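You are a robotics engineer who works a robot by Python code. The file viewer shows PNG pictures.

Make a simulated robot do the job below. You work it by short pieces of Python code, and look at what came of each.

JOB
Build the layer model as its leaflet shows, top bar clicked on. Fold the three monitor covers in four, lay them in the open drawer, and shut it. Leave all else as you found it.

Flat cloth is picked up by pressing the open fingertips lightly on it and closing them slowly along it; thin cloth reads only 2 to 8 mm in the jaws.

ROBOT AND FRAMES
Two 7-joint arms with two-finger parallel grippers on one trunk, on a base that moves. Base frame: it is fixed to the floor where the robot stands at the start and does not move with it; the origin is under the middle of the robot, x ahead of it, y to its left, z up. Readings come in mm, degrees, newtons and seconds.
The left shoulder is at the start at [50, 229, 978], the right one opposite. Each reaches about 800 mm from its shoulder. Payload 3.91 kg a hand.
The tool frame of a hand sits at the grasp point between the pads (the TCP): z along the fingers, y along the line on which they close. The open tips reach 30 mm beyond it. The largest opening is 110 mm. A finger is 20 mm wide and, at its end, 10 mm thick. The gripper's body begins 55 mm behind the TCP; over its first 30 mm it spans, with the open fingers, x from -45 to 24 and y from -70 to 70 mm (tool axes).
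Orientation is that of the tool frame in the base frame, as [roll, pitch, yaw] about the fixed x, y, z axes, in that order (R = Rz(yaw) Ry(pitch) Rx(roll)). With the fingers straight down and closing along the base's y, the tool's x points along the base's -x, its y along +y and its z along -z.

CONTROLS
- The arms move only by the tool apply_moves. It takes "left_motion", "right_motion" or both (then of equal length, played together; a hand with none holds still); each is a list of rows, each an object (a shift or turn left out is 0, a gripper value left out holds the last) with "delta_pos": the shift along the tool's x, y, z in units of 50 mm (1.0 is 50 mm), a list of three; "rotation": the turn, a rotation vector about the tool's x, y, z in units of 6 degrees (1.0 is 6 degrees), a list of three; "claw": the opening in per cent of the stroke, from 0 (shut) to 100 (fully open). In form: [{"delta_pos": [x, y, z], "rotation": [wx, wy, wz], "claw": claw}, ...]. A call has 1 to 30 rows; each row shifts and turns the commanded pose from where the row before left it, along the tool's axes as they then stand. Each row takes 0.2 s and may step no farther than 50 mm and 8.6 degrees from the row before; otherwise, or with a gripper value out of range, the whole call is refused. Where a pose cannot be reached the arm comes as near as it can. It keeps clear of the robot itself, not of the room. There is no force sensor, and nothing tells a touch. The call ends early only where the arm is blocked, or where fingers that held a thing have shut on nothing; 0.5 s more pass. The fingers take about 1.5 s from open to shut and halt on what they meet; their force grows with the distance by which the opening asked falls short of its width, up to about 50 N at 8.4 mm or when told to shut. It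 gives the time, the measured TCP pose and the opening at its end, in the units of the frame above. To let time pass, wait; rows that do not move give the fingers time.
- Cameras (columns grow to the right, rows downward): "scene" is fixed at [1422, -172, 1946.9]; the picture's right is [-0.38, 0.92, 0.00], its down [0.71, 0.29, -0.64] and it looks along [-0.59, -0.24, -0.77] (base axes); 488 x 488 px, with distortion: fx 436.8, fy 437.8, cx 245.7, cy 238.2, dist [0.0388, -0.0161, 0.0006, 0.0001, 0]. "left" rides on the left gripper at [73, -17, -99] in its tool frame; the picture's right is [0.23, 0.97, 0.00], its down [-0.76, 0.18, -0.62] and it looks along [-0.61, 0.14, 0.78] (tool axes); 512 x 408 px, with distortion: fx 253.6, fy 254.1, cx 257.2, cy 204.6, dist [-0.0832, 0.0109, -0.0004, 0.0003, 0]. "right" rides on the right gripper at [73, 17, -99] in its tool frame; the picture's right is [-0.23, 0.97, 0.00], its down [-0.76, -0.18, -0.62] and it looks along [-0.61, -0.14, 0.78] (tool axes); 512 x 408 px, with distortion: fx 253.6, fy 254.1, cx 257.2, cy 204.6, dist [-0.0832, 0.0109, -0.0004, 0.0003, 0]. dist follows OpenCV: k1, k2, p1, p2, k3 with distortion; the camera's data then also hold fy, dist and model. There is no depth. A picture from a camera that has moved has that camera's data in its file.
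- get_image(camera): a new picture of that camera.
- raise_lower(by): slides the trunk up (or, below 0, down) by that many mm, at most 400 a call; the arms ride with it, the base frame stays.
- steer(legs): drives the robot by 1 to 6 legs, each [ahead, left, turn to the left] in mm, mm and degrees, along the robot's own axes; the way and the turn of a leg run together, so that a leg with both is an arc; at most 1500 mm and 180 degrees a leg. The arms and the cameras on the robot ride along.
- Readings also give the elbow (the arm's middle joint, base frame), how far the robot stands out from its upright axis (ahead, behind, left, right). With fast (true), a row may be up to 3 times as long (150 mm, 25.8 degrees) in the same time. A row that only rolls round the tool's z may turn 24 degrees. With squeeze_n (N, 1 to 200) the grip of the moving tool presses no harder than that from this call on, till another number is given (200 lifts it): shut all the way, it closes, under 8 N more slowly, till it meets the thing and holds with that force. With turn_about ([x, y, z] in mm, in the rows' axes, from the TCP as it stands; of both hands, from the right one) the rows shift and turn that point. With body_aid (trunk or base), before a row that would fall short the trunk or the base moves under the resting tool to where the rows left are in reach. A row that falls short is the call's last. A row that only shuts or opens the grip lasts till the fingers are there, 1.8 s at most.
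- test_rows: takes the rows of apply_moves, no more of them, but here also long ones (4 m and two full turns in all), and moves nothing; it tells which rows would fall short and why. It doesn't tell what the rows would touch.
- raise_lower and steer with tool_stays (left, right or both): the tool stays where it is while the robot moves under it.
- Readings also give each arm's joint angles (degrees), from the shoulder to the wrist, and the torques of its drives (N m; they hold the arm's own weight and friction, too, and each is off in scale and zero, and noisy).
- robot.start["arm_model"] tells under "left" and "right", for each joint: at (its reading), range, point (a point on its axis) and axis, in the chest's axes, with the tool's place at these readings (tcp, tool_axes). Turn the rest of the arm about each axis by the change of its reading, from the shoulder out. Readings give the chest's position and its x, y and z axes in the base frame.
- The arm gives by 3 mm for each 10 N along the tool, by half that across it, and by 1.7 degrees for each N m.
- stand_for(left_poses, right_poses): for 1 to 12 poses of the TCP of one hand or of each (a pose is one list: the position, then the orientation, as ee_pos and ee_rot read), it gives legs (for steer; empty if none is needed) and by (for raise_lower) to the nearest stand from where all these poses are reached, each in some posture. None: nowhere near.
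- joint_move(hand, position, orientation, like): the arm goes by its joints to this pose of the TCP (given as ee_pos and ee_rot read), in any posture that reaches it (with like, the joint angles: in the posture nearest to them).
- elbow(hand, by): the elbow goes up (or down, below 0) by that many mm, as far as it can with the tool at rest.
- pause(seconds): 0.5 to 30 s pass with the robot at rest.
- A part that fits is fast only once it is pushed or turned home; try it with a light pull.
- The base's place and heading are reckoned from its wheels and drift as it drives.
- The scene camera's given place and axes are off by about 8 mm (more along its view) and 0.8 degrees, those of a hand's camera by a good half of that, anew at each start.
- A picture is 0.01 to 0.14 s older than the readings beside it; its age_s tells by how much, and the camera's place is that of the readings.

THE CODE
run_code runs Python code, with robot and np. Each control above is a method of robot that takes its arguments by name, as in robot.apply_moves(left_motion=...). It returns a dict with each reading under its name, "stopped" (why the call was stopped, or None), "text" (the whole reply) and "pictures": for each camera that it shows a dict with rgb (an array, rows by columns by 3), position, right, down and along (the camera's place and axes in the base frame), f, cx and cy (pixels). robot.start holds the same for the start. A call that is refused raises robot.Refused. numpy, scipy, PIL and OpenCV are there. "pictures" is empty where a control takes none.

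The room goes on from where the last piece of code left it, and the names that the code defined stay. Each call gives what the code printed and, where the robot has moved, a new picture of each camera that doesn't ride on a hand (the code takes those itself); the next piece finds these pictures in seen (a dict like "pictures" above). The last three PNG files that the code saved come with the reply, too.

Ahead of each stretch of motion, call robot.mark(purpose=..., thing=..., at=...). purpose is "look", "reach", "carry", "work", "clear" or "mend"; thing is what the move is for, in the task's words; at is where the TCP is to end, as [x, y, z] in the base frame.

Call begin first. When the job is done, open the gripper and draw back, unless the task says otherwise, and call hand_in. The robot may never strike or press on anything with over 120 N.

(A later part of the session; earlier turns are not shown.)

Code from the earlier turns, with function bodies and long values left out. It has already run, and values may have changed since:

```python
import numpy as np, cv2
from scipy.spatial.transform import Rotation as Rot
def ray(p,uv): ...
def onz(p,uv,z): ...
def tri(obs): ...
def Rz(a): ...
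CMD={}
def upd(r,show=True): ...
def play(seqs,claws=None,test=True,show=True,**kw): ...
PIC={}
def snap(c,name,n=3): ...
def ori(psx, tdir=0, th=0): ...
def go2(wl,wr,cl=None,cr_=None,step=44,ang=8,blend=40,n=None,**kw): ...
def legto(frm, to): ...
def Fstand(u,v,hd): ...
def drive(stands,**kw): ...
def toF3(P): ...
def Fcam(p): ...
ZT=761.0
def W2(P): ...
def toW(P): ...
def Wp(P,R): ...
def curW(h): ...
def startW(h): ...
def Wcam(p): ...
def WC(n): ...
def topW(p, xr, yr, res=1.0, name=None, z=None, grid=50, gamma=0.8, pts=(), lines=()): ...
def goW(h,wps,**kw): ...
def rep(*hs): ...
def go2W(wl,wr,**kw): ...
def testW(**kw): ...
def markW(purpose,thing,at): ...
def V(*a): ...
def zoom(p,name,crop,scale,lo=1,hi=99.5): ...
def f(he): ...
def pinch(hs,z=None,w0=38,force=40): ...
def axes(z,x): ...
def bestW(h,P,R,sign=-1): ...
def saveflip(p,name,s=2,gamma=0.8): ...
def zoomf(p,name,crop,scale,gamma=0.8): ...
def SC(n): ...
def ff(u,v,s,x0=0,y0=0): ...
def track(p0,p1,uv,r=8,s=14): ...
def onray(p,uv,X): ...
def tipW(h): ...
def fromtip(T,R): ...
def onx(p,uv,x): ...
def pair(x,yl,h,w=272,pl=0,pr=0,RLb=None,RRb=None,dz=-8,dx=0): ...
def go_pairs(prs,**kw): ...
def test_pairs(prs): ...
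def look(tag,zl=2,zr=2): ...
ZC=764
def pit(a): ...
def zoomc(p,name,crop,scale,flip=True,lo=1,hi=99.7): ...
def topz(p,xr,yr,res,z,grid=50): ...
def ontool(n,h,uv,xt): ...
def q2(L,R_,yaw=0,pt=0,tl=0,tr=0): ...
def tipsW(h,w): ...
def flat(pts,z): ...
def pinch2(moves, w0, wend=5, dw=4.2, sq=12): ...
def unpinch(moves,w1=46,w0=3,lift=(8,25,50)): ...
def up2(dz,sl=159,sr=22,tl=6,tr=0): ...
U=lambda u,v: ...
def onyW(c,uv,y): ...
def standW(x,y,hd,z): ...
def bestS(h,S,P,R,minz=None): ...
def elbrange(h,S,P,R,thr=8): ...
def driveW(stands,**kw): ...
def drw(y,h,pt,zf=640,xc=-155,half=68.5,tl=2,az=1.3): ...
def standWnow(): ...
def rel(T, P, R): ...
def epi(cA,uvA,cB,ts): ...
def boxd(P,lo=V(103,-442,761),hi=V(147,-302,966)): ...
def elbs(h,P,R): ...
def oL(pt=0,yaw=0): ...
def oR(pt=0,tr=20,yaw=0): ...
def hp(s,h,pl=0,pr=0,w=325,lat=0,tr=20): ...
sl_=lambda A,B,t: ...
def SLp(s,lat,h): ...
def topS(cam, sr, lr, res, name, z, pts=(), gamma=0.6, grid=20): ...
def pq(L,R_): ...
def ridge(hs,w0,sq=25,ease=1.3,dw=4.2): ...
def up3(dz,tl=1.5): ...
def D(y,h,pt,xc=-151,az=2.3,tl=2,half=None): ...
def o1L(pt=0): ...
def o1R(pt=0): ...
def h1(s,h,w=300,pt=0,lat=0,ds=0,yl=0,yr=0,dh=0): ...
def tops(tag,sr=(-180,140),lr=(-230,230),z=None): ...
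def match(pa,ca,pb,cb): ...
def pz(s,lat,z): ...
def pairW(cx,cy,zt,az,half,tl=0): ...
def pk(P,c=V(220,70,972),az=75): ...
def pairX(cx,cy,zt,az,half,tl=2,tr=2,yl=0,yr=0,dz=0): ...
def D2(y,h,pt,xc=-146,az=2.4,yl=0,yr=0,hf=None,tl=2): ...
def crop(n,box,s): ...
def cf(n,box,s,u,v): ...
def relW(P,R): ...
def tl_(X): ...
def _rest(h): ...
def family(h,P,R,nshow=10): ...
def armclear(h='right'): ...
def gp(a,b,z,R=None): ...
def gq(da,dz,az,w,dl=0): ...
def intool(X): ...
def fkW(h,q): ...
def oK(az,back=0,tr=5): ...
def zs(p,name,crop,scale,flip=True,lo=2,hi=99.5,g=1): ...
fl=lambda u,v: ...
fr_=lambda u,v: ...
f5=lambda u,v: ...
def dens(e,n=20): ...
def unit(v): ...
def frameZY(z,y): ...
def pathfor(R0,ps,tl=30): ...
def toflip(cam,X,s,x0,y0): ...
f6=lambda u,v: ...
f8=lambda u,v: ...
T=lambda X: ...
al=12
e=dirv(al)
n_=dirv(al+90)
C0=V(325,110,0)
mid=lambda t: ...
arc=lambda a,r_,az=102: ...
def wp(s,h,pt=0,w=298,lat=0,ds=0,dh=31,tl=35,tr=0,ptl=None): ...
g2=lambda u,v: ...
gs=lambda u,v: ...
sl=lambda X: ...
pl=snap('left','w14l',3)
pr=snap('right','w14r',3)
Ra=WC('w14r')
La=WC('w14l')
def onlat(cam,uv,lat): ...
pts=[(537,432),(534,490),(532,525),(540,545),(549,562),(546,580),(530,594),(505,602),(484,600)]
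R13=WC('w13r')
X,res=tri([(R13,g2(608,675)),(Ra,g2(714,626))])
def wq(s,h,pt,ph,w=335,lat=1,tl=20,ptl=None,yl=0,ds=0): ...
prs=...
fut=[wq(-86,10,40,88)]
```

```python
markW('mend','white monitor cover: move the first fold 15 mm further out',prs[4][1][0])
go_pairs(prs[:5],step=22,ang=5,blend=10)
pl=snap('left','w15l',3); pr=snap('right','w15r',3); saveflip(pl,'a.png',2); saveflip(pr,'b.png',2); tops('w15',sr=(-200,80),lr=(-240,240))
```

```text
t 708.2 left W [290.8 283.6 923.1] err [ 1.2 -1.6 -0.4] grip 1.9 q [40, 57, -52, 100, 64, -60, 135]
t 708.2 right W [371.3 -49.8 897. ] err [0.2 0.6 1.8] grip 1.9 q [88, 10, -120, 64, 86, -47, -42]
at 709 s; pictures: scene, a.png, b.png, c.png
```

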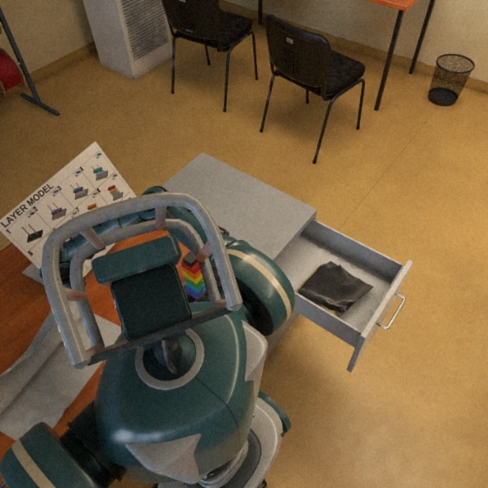

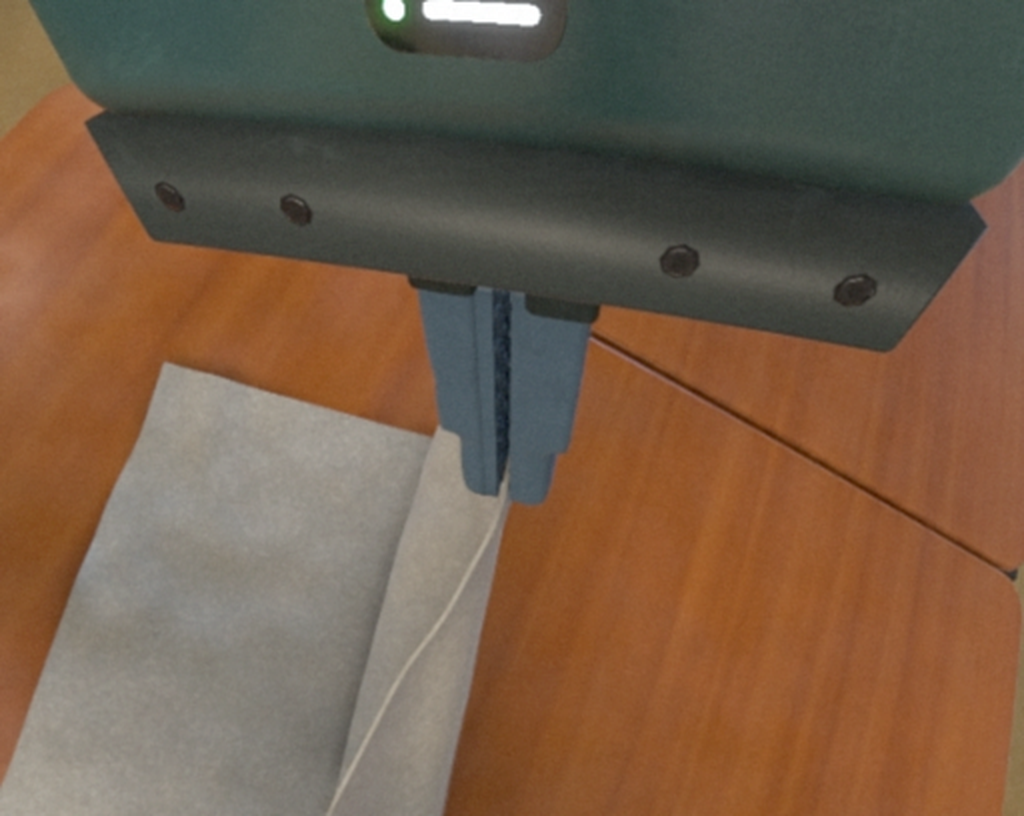

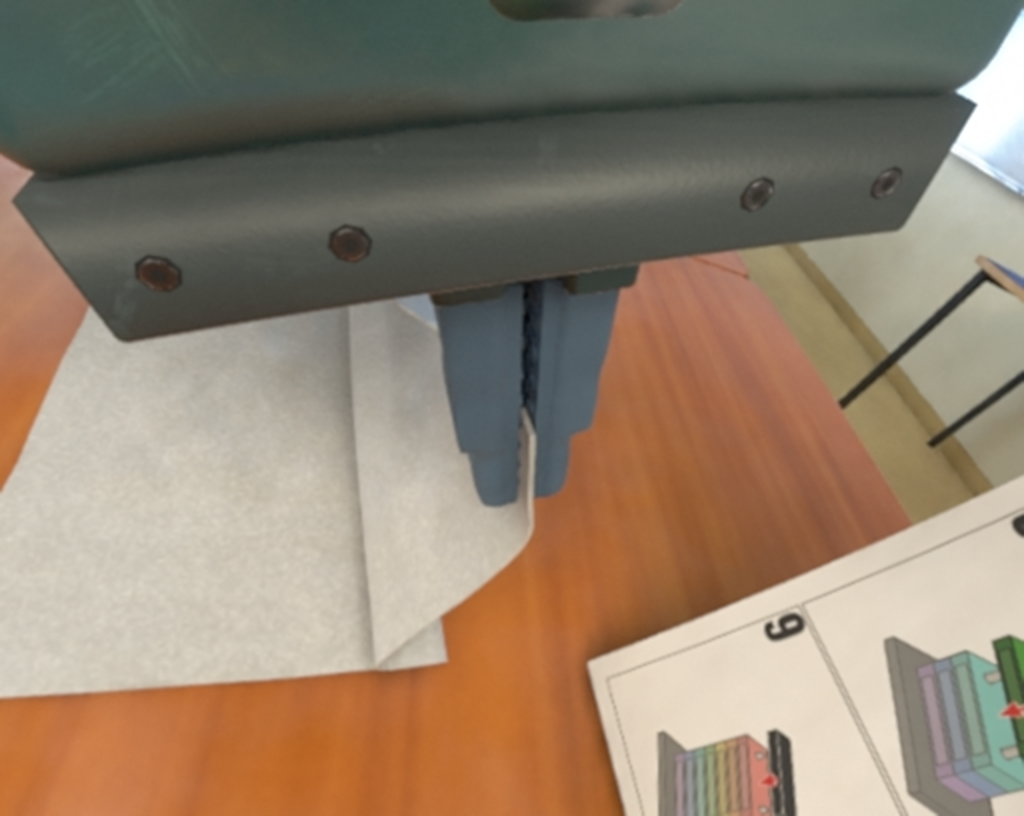

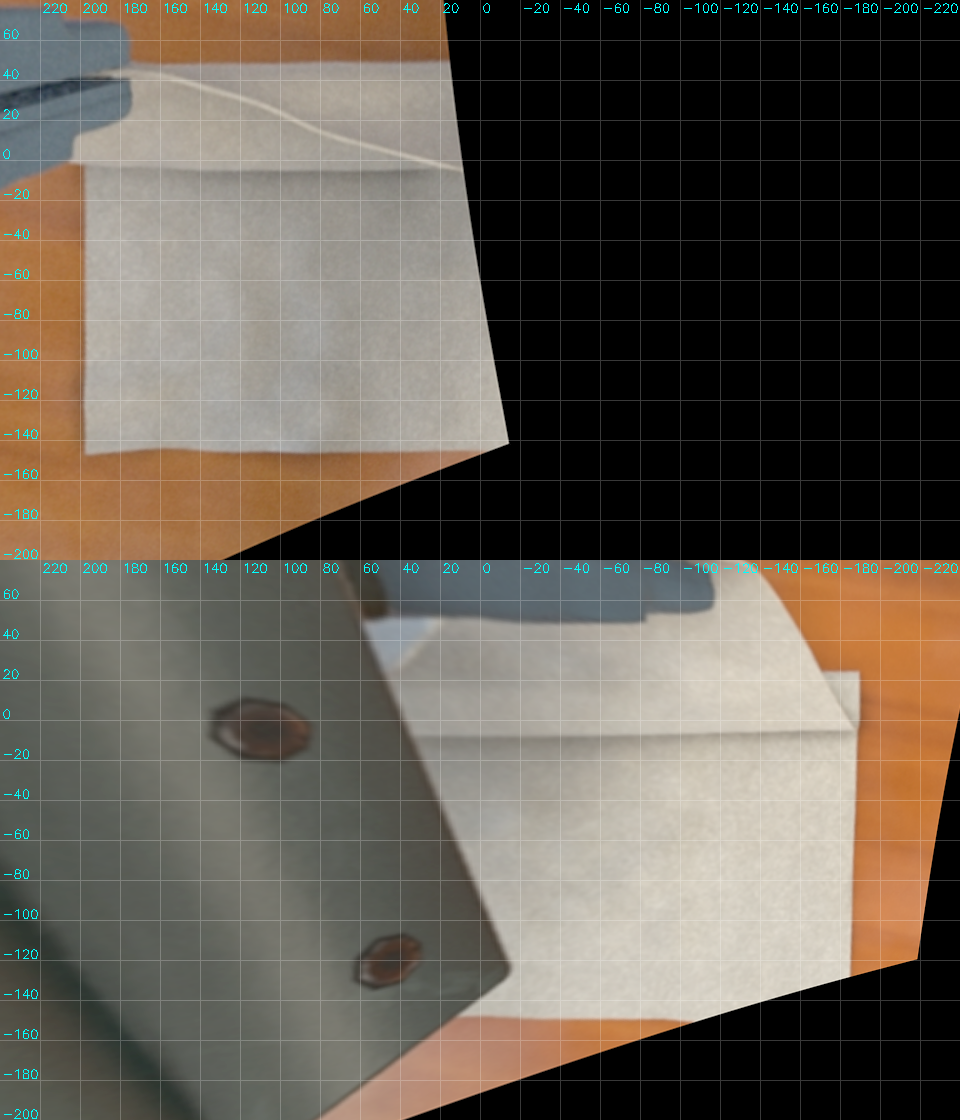

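```python
prs=[wq(-24,102,26,30,ptl=24),wq(-62,72,33,52,ptl=28,yl=-4,w=338),wq(-90,38,38,72,ptl=32,yl=-8,ds=2,w=340,lat=2),wq(-102,12,38,90,ptl=34,yl=-10,ds=3,w=341,lat=2)]
family('right',*prs[-1][1],nshow=6)
markW('work','white monitor cover: first fold',prs[-1][1][0])
go_pairs(prs,step=20,ang=5,blend=15)
print(armclear(),sl(tipW('left')),sl(tipW('right')))
pl=snap('left','w16l',3); pr=snap('right','w16r',3); saveflip(pl,'a.png',2); saveflip(pr,'b.png',2); tops('w16',sr=(-200,80),lr=(-240,240))
```

```text
[-157. -199.  928.] 180 [  2.  -1. -20.  96.  -5. -60. -83.] 22
[-170. -145.  933.] 193 [ -1. -11. -10.  96.  -8. -58. -96.] 12
[-173. -103.  945.] 198 [  -2.  -20.   -2.   96.  -10.  -57. -106.] 3
[ -56. -339.  987.] 103 [ 26.  27. -62.  96.   7. -59. -38.] 48
[  14. -361. 1054.] 76 [ 48.  32. -92.  96.  12. -55. -15.] 48
[  75. -338. 1128.] 106 [  70.   26. -121.   96.   15.  -51.   10.] 26
[ 115. -275. 1194.] 152 [  85.   13. -145.   96.   15.  -45.   36.] 2
t 711.5 left W [150.4 259.8 800.2] err [ 1.6 -2.3 -0.2] grip 1.9 q [6, 63, -53, 113, 19, -30, 154]
t 711.5 right W [243.  -80.1 798.1] err [ 0.8 -0.3  1.5] grip 1.9 q [72, 25, -125, 96, 15, -50, 13]
(array([  83., -331., 1139.]), 113) [-127.  172.   16.] [-102. -168.   12.]
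at 712 s; pictures: scene, a.png, b.png, c.png
```

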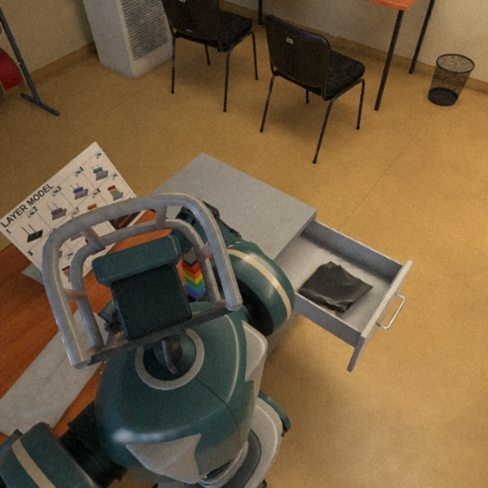

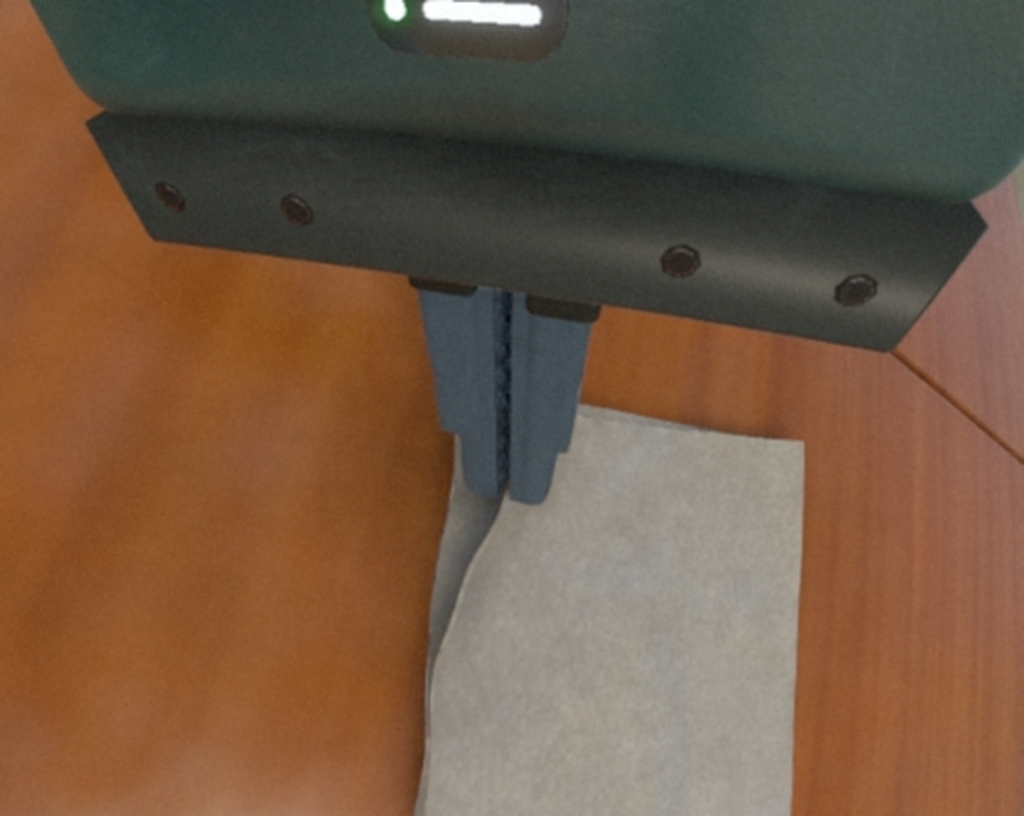

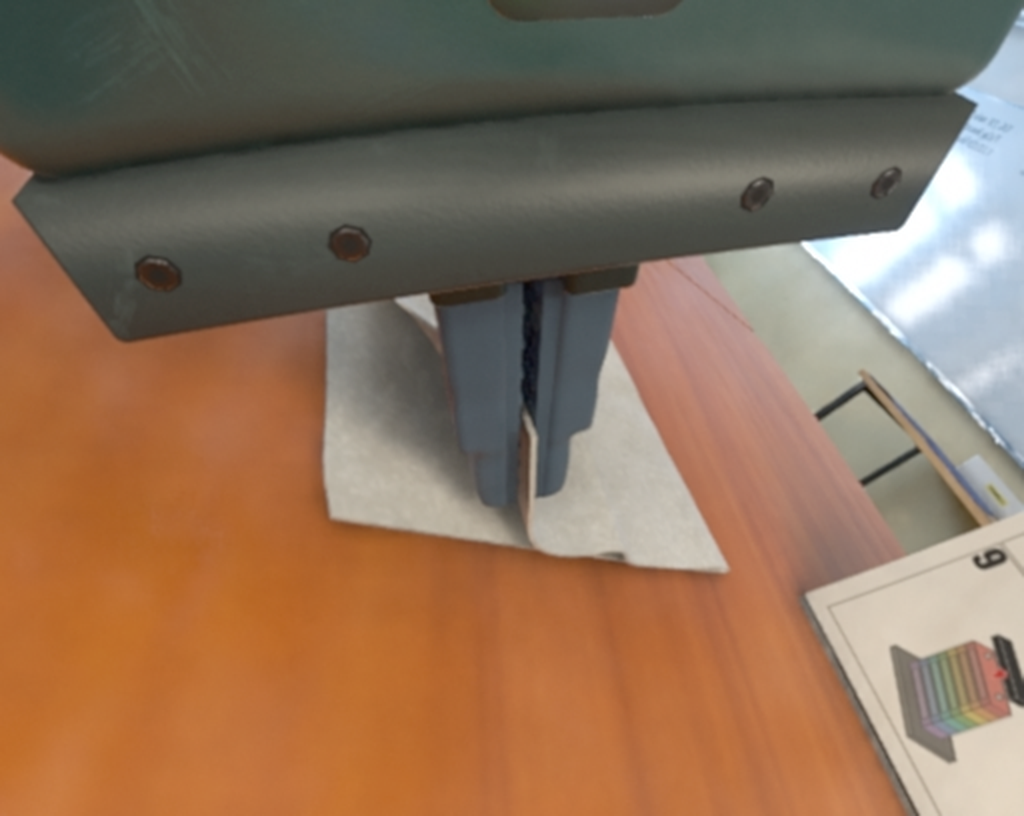

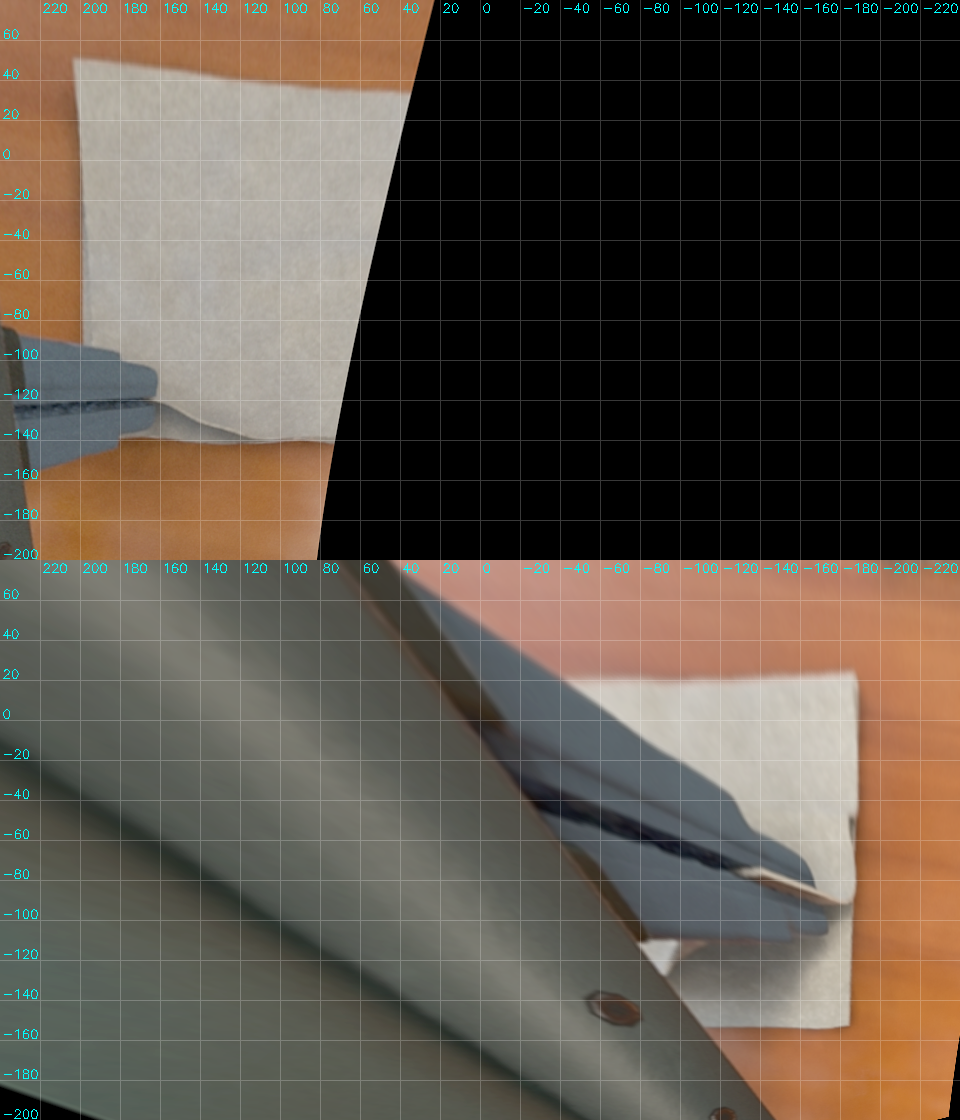

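```python
PLs,RLs=startW('left'); PRs,RRs=startW('right')
offL=[V(0,0,0),V(0,0,2),V(0,0,4),-e*6+V(0,0,8),-e*16+V(0,0,18),-e*26+V(0,0,36),-e*30+V(0,0,62)]
offR=[V(0,0,0),V(0,0,3),V(0,0,6),-e*10+V(0,0,10),-e*26+V(0,0,20),-e*44+V(0,0,38),-e*52+V(0,0,66)]
op=[12,20,26,26,26,26,26]
markW('clear','white monitor cover: let go after the first fold',PRs+offR[-1])
print(armclear())
Rv=lambda R,t:Rot.from_rotvec(Rot.from_matrix(pit(-t)).as_rotvec()@Rz(al).T).as_matrix()@R
play({'left':[Wp(PLs+o,Rv(RLs,t)) for o,t in zip(offL,(0,0,0,0,0,3,8))],'right':[Wp(PRs+o,Rv(RRs,t)) for o,t in zip(offR,(0,0,0,0,2,7,14))]},{'left':op,'right':op},show=False); rep('left','right'); print(armclear())
pl=snap('left','w17l',3); pr=snap('right','w17r',3); saveflip(pl,'a.png',2); saveflip(pr,'b.png',2); tops('w17',sr=(-200,80),lr=(-240,240))
```

```text
(array([  83., -331., 1139.]), 113)
t 713.8 left W [120.4 253.3 861.9] err [ 0.9 -2.5 -0.5] grip 25.5 q [7, 72, -49, 127, 35, -39, 151]
t 713.8 right W [191.8 -90.7 863.9] err [0.5 0.  1.3] grip 26.3 q [86, 29, -126, 112, 41, -54, 2]
(array([  88., -353., 1207.]), 170)
at 714 s; pictures: scene, a.png, b.png, c.png
```

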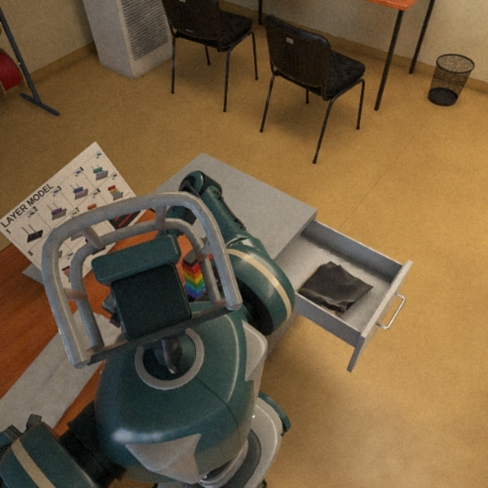

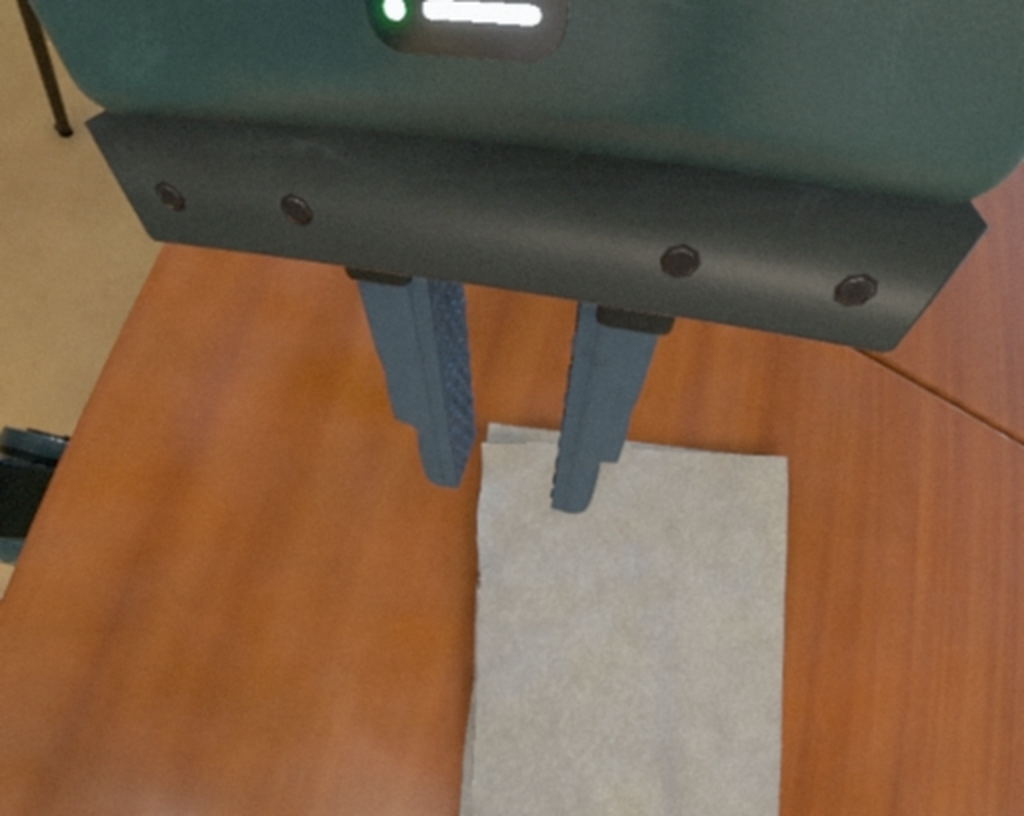

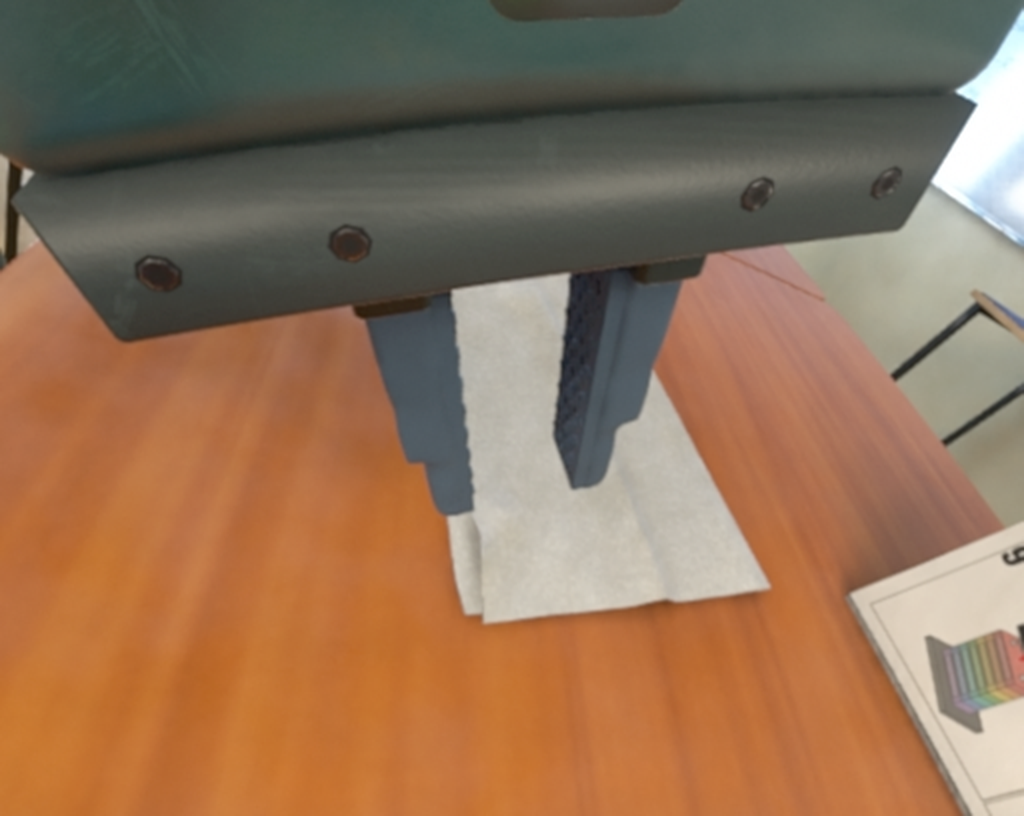

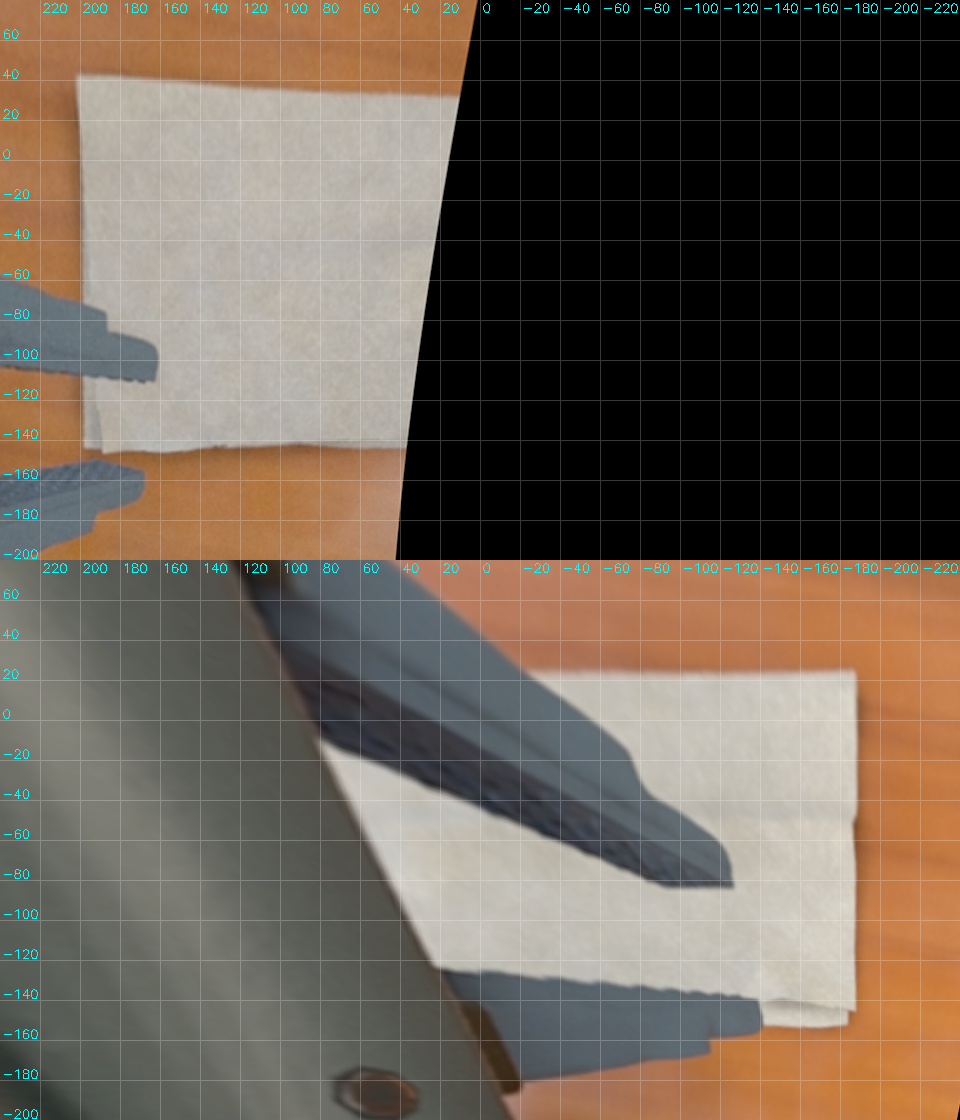

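```python
RLv=ori(al); RRv=ori(al+180)
wl=[fromtip(SLp(-120,160,125),ori(225,-60,8)),fromtip(SLp(-70,125,148),ori(150)),fromtip(SLp(-20,60,150),ori(75)),fromtip(SLp(6,5,150),RLv)]
wr=[fromtip(SLp(-158,-110,125),Rz(al)@pit(10)@ori(-125)),fromtip(SLp(-148,5,146),RRv)]
markW('reach','white monitor cover: middle of the folded strip',pz(-146,5,792))
ok=go2W(wl,wr,cl=54,cr_=54,step=40,ang=8.2,blend=30)
print(armclear())
```

```text
t 721.4 left W [331.5 113.7 940.9] err [ 1.7 -2.5 -0.1] grip 53.6 q [73, 20, -80, 67, 74, -87, -120]
t 721.4 right W [179.   84.6 938.4] err [-0.2  0.5  1.4] grip 54.0 q [82, 1, -100, 84, 82, -79, 71]
(array([ 121., -204., 1189.]), 244)
at 721 s; pictures: scene
```

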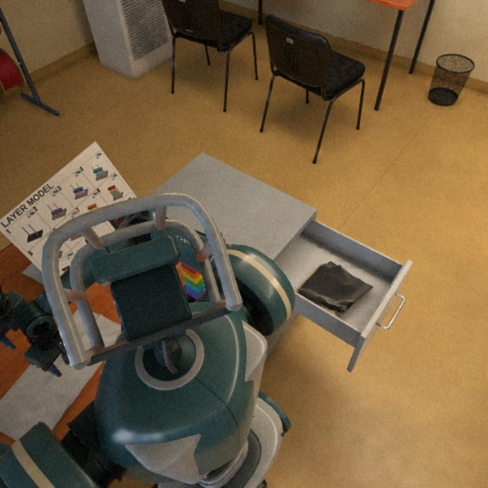

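```python
pl=snap('left','w18l',2); pr=snap('right','w18r',2)
r=robot.raise_lower(by=-85); upd(r,False); CMD.clear(); print(r['stopped'],r['chest position'],armclear(),sl(tipW('left')),sl(tipW('right')))
pl=snap('left','w19l',4); pr=snap('right','w19r',4); saveflip(pl,'a.png',2); saveflip(pr,'b.png',2); tops('w19',sr=(-200,80),lr=(-240,240))
```

```text
None [1243.2, -333.0, 1153.3] (array([ 121., -204., 1107.]), 172) [ 7.  3. 65.] [-148.    5.   63.]
at 723 s; pictures: scene, a.png, b.png, c.png
```

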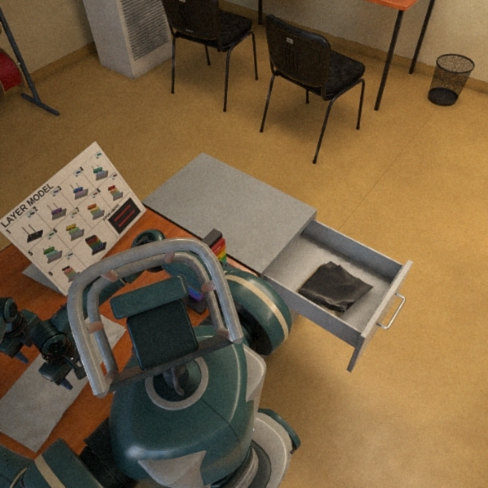

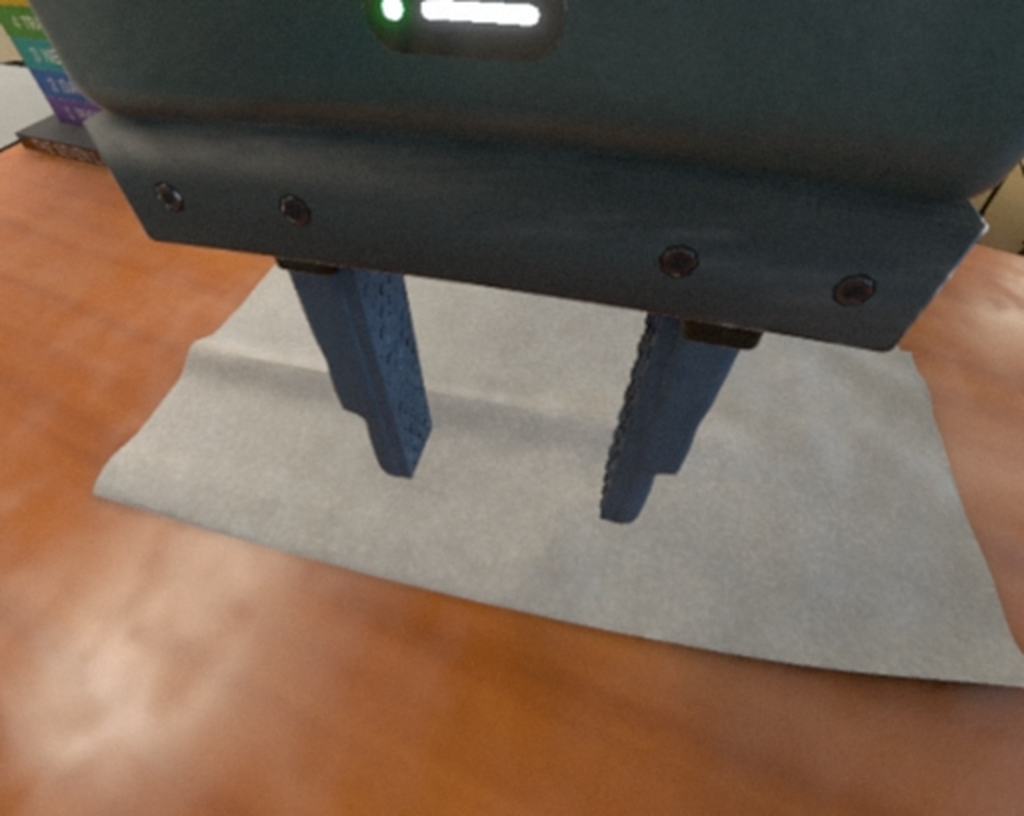

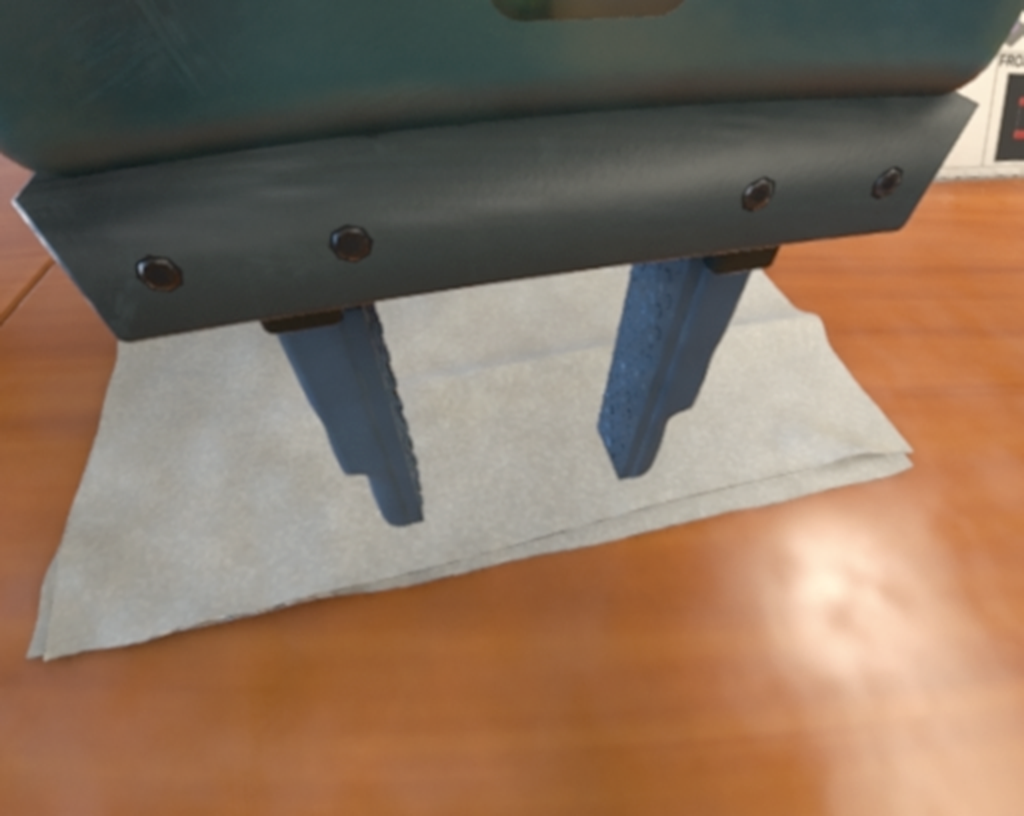

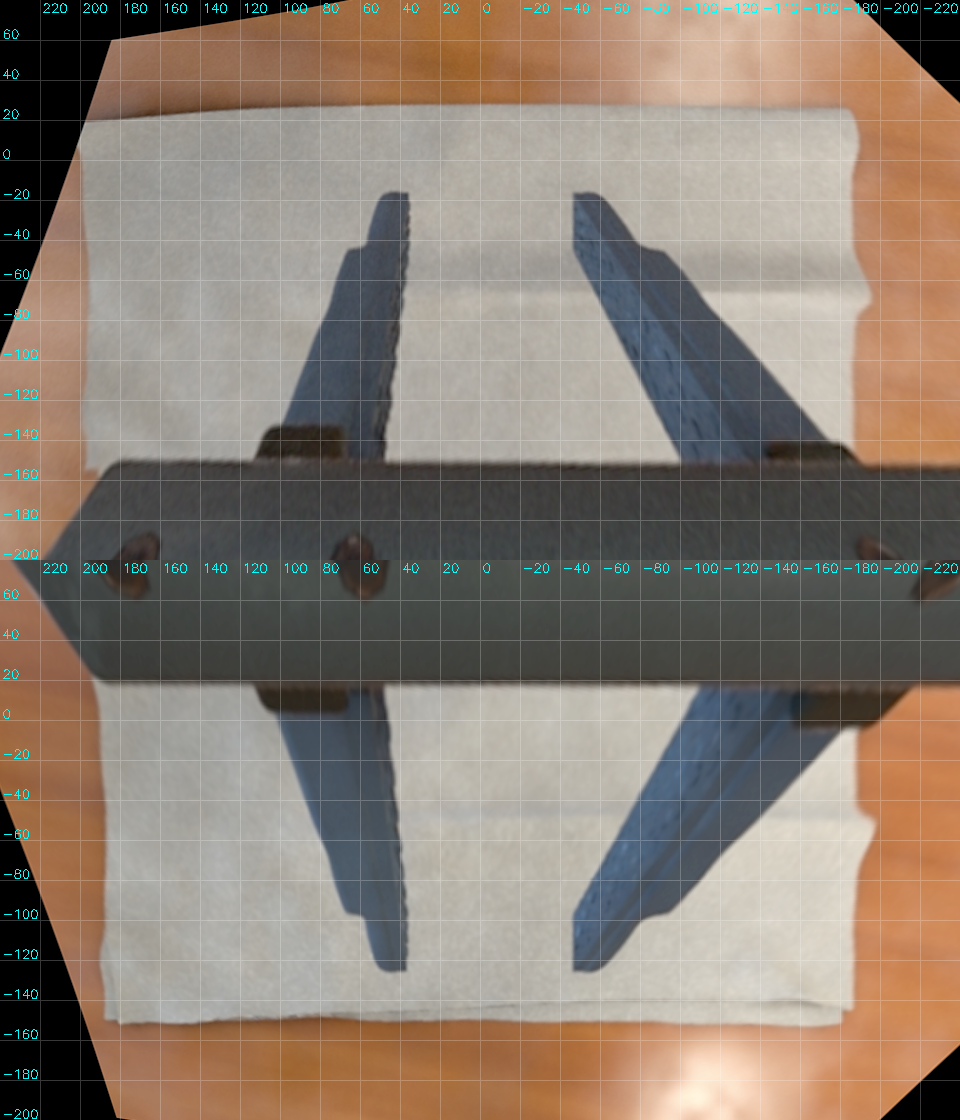

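```python
RRt=Rz(al)@ori(180,0,25)
def rc(s,lat,z,R=None):
    R=RRt if R is None else R
    return fromtip(pz(s,lat,z)-R[:,0]*10,R)
print(RRt[:,0].round(2),RRt[:,2].round(2),bestW('right',*rc(-151,2,758)))
go2W([(pz(5,5,803),RLv)],[rc(-151,2,767)],step=16,ang=6)
print(armclear())
pl=snap('left','w20l',3); pr=snap('right','w20r',6); zs(pr,'a.png',(160,190,360,310),5,hi=99.5); saveflip(pl,'b.png',2)
topS(WC('w20r'),(-180,-110),(-60,60),0.125,'c.png',ZT+1,gamma=1,grid=10);
```

```text
[-0.9 -0.2 -0.4] [ 0.4  0.1 -0.9] (30, [55, 7, -90, 97, 31, -84, 77])
t 725.2 left W [328.5 116.1 802.5] err [-0.4  0.2 -0.5] grip 53.6 q [68, 18, -82, 63, 71, -81, -121]
t 725.2 right W [173.2  79.3 797.4] err [-0.2 -0.6 -1. ] grip 54.0 q [79, 3, -114, 98, 48, -69, 97]
(array([ 117., -214., 1085.]), 148)
at 725 s; pictures: scene, a.png, b.png, c.png
```

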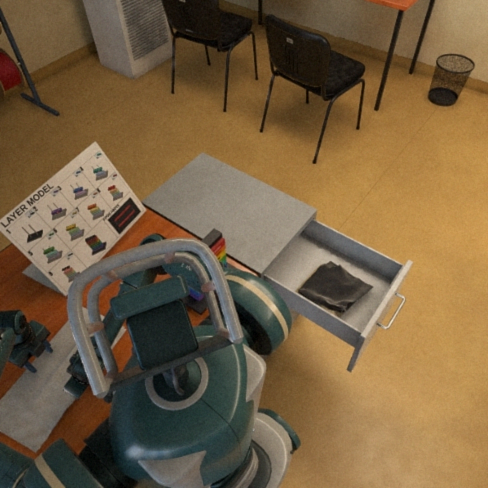

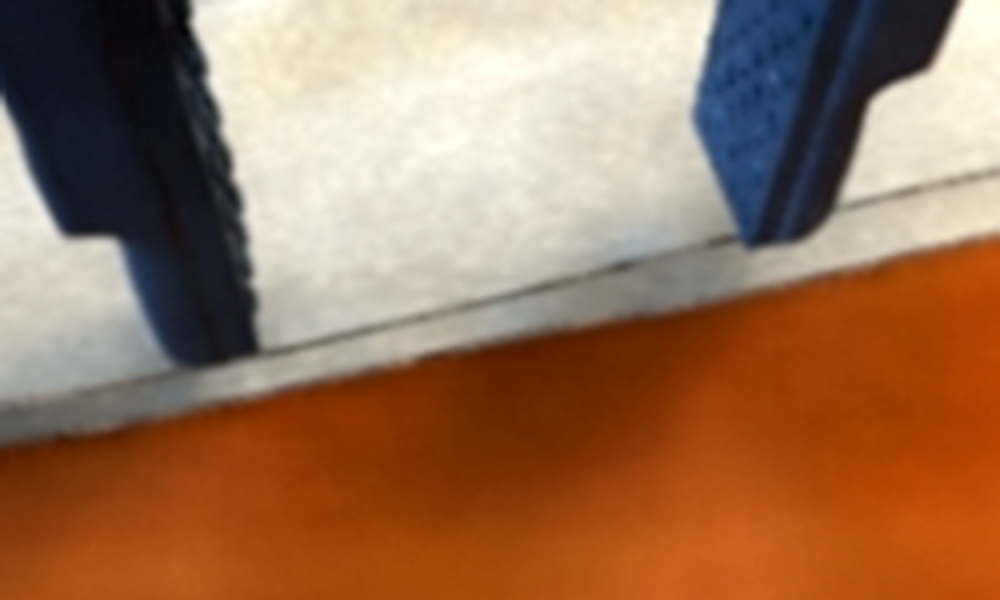

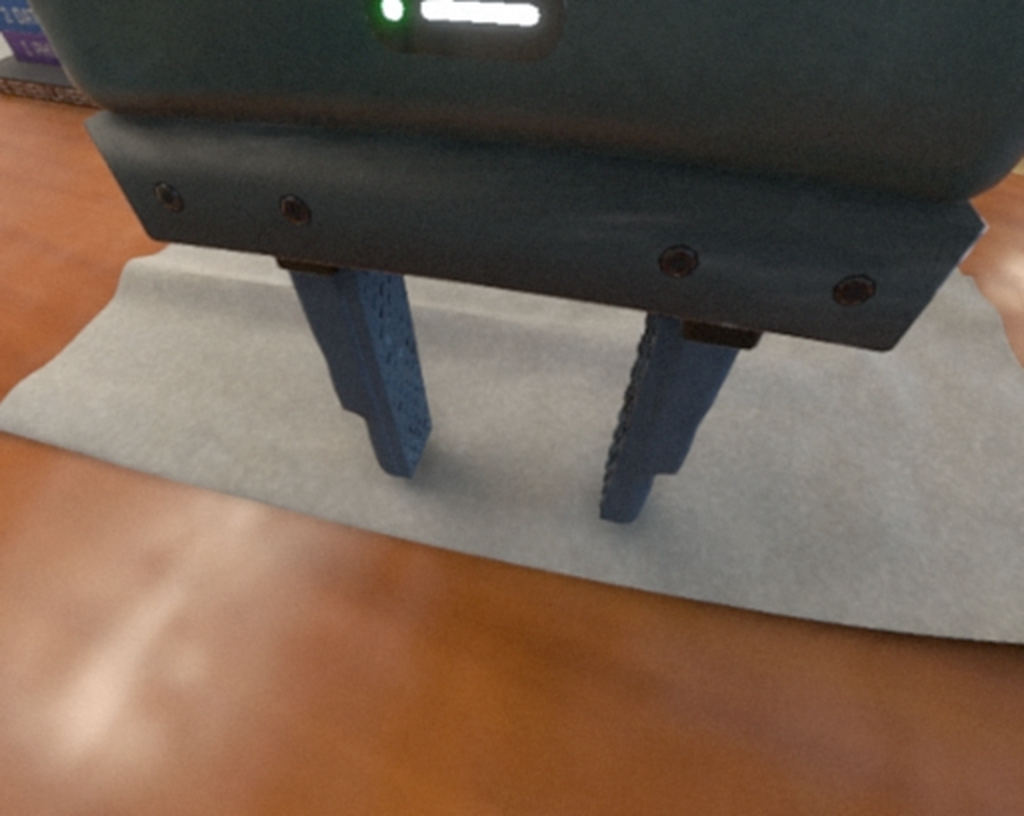

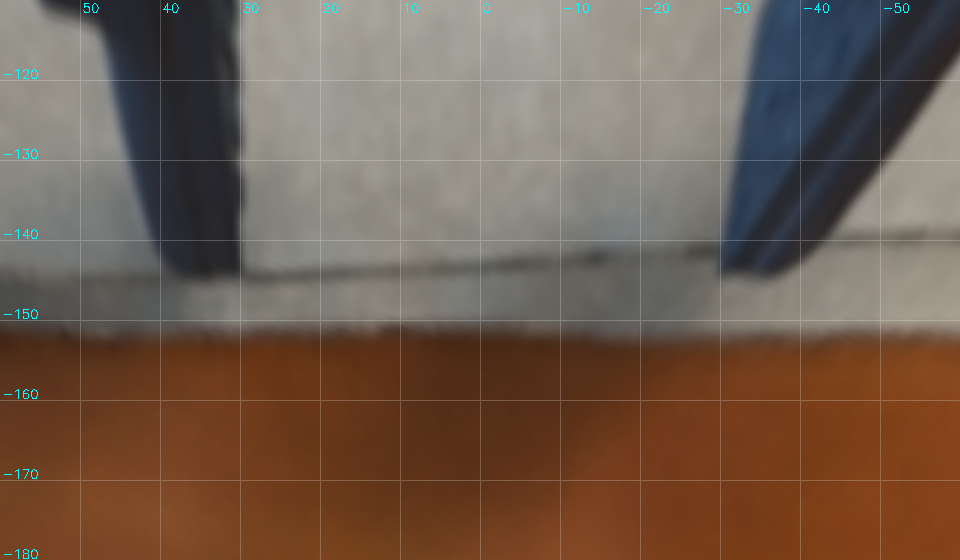

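```python
RRt=Rz(al)@ori(180,0,33)
go2W([(pz(5,5,796.5),RLv)],[rc(-150.5,2.5,762)],step=6,ang=5)
go2W([(pz(5,5,793.5),RLv)],[rc(-150.5,2.5,757.5)],step=3,ang=5)
print(armclear())
pr=snap('right','w21r',4); zs(pr,'a.png',(160,190,360,310),5,hi=99.5)
```

```text
t 726.3 left W [328.3 115.9 797. ] err [-0.5 -0.   0.5] grip 53.6 q [68, 18, -82, 62, 71, -81, -122]
t 726.3 right W [169.7  79.2 791.9] err [ 0.2 -0.3 -0.7] grip 54.0 q [77, 2, -116, 101, 36, -72, 104]
t 727.1 left W [328.3 115.9 796. ] err [-0.5 -0.   2.5] grip 53.6 q [68, 18, -82, 62, 71, -80, -122]
t 727.1 right W [169.1  79.4 790.1] err [-0.4 -0.1  2. ] grip 54.0 q [77, 2, -117, 101, 36, -72, 104]
(array([ 115., -212., 1073.]), 140)
at 727 s; pictures: scene, a.png
```

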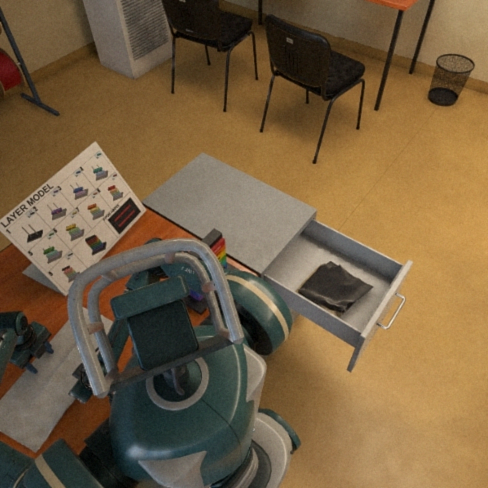

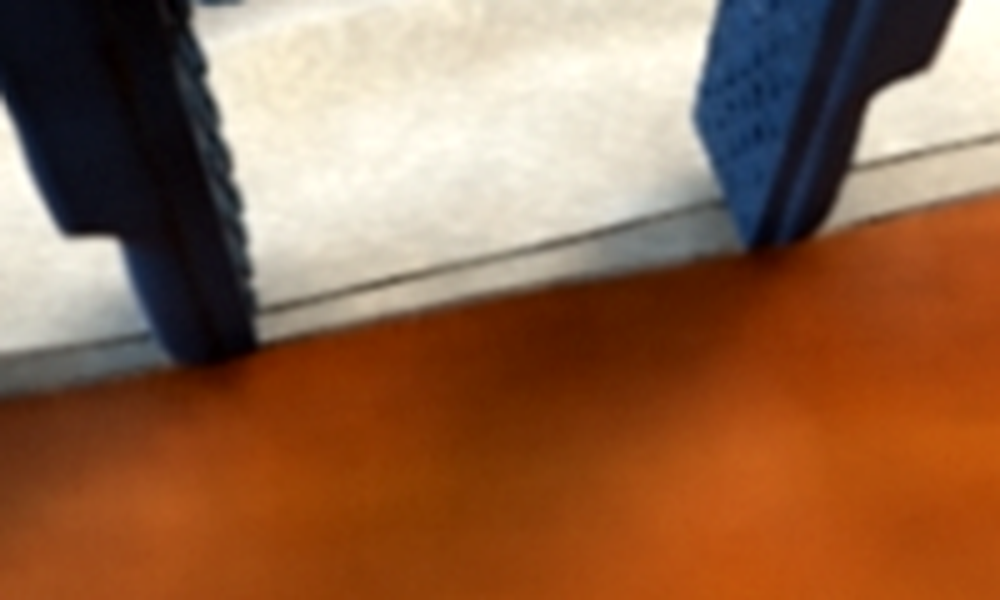

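```python
markW('work','white monitor cover: pinch the middle line for the second fold',startW('right')[0])
ws=[50,46,42,38]
play({h:[Wp(startW(h)[0]+V(0,0,0.02*(i+1)),startW(h)[1]) for i in range(len(ws))] for h in ('left','right')},{h:ws for h in ('left','right')},test=False,show=False,squeeze_n=25); rep('left','right')
pr=snap('right','w22r',4); zs(pr,'a.png',(160,170,360,310),5,hi=99.5); pl=snap('left','w22l',4); zs(pl,'b.png',(150,170,350,320),5,hi=99.5)
```

```text
t 728.9 left W [328.4 115.  795.9] err [-0.5 -0.9  2.3] grip 38.1 q [68, 18, -82, 62, 71, -80, -122]
t 728.9 right W [168.9  78.5 789.9] err [-0.6 -1.   1.7] grip 37.4 q [77, 2, -117, 101, 36, -72, 104]
at 729 s; pictures: scene, a.png, b.png
```

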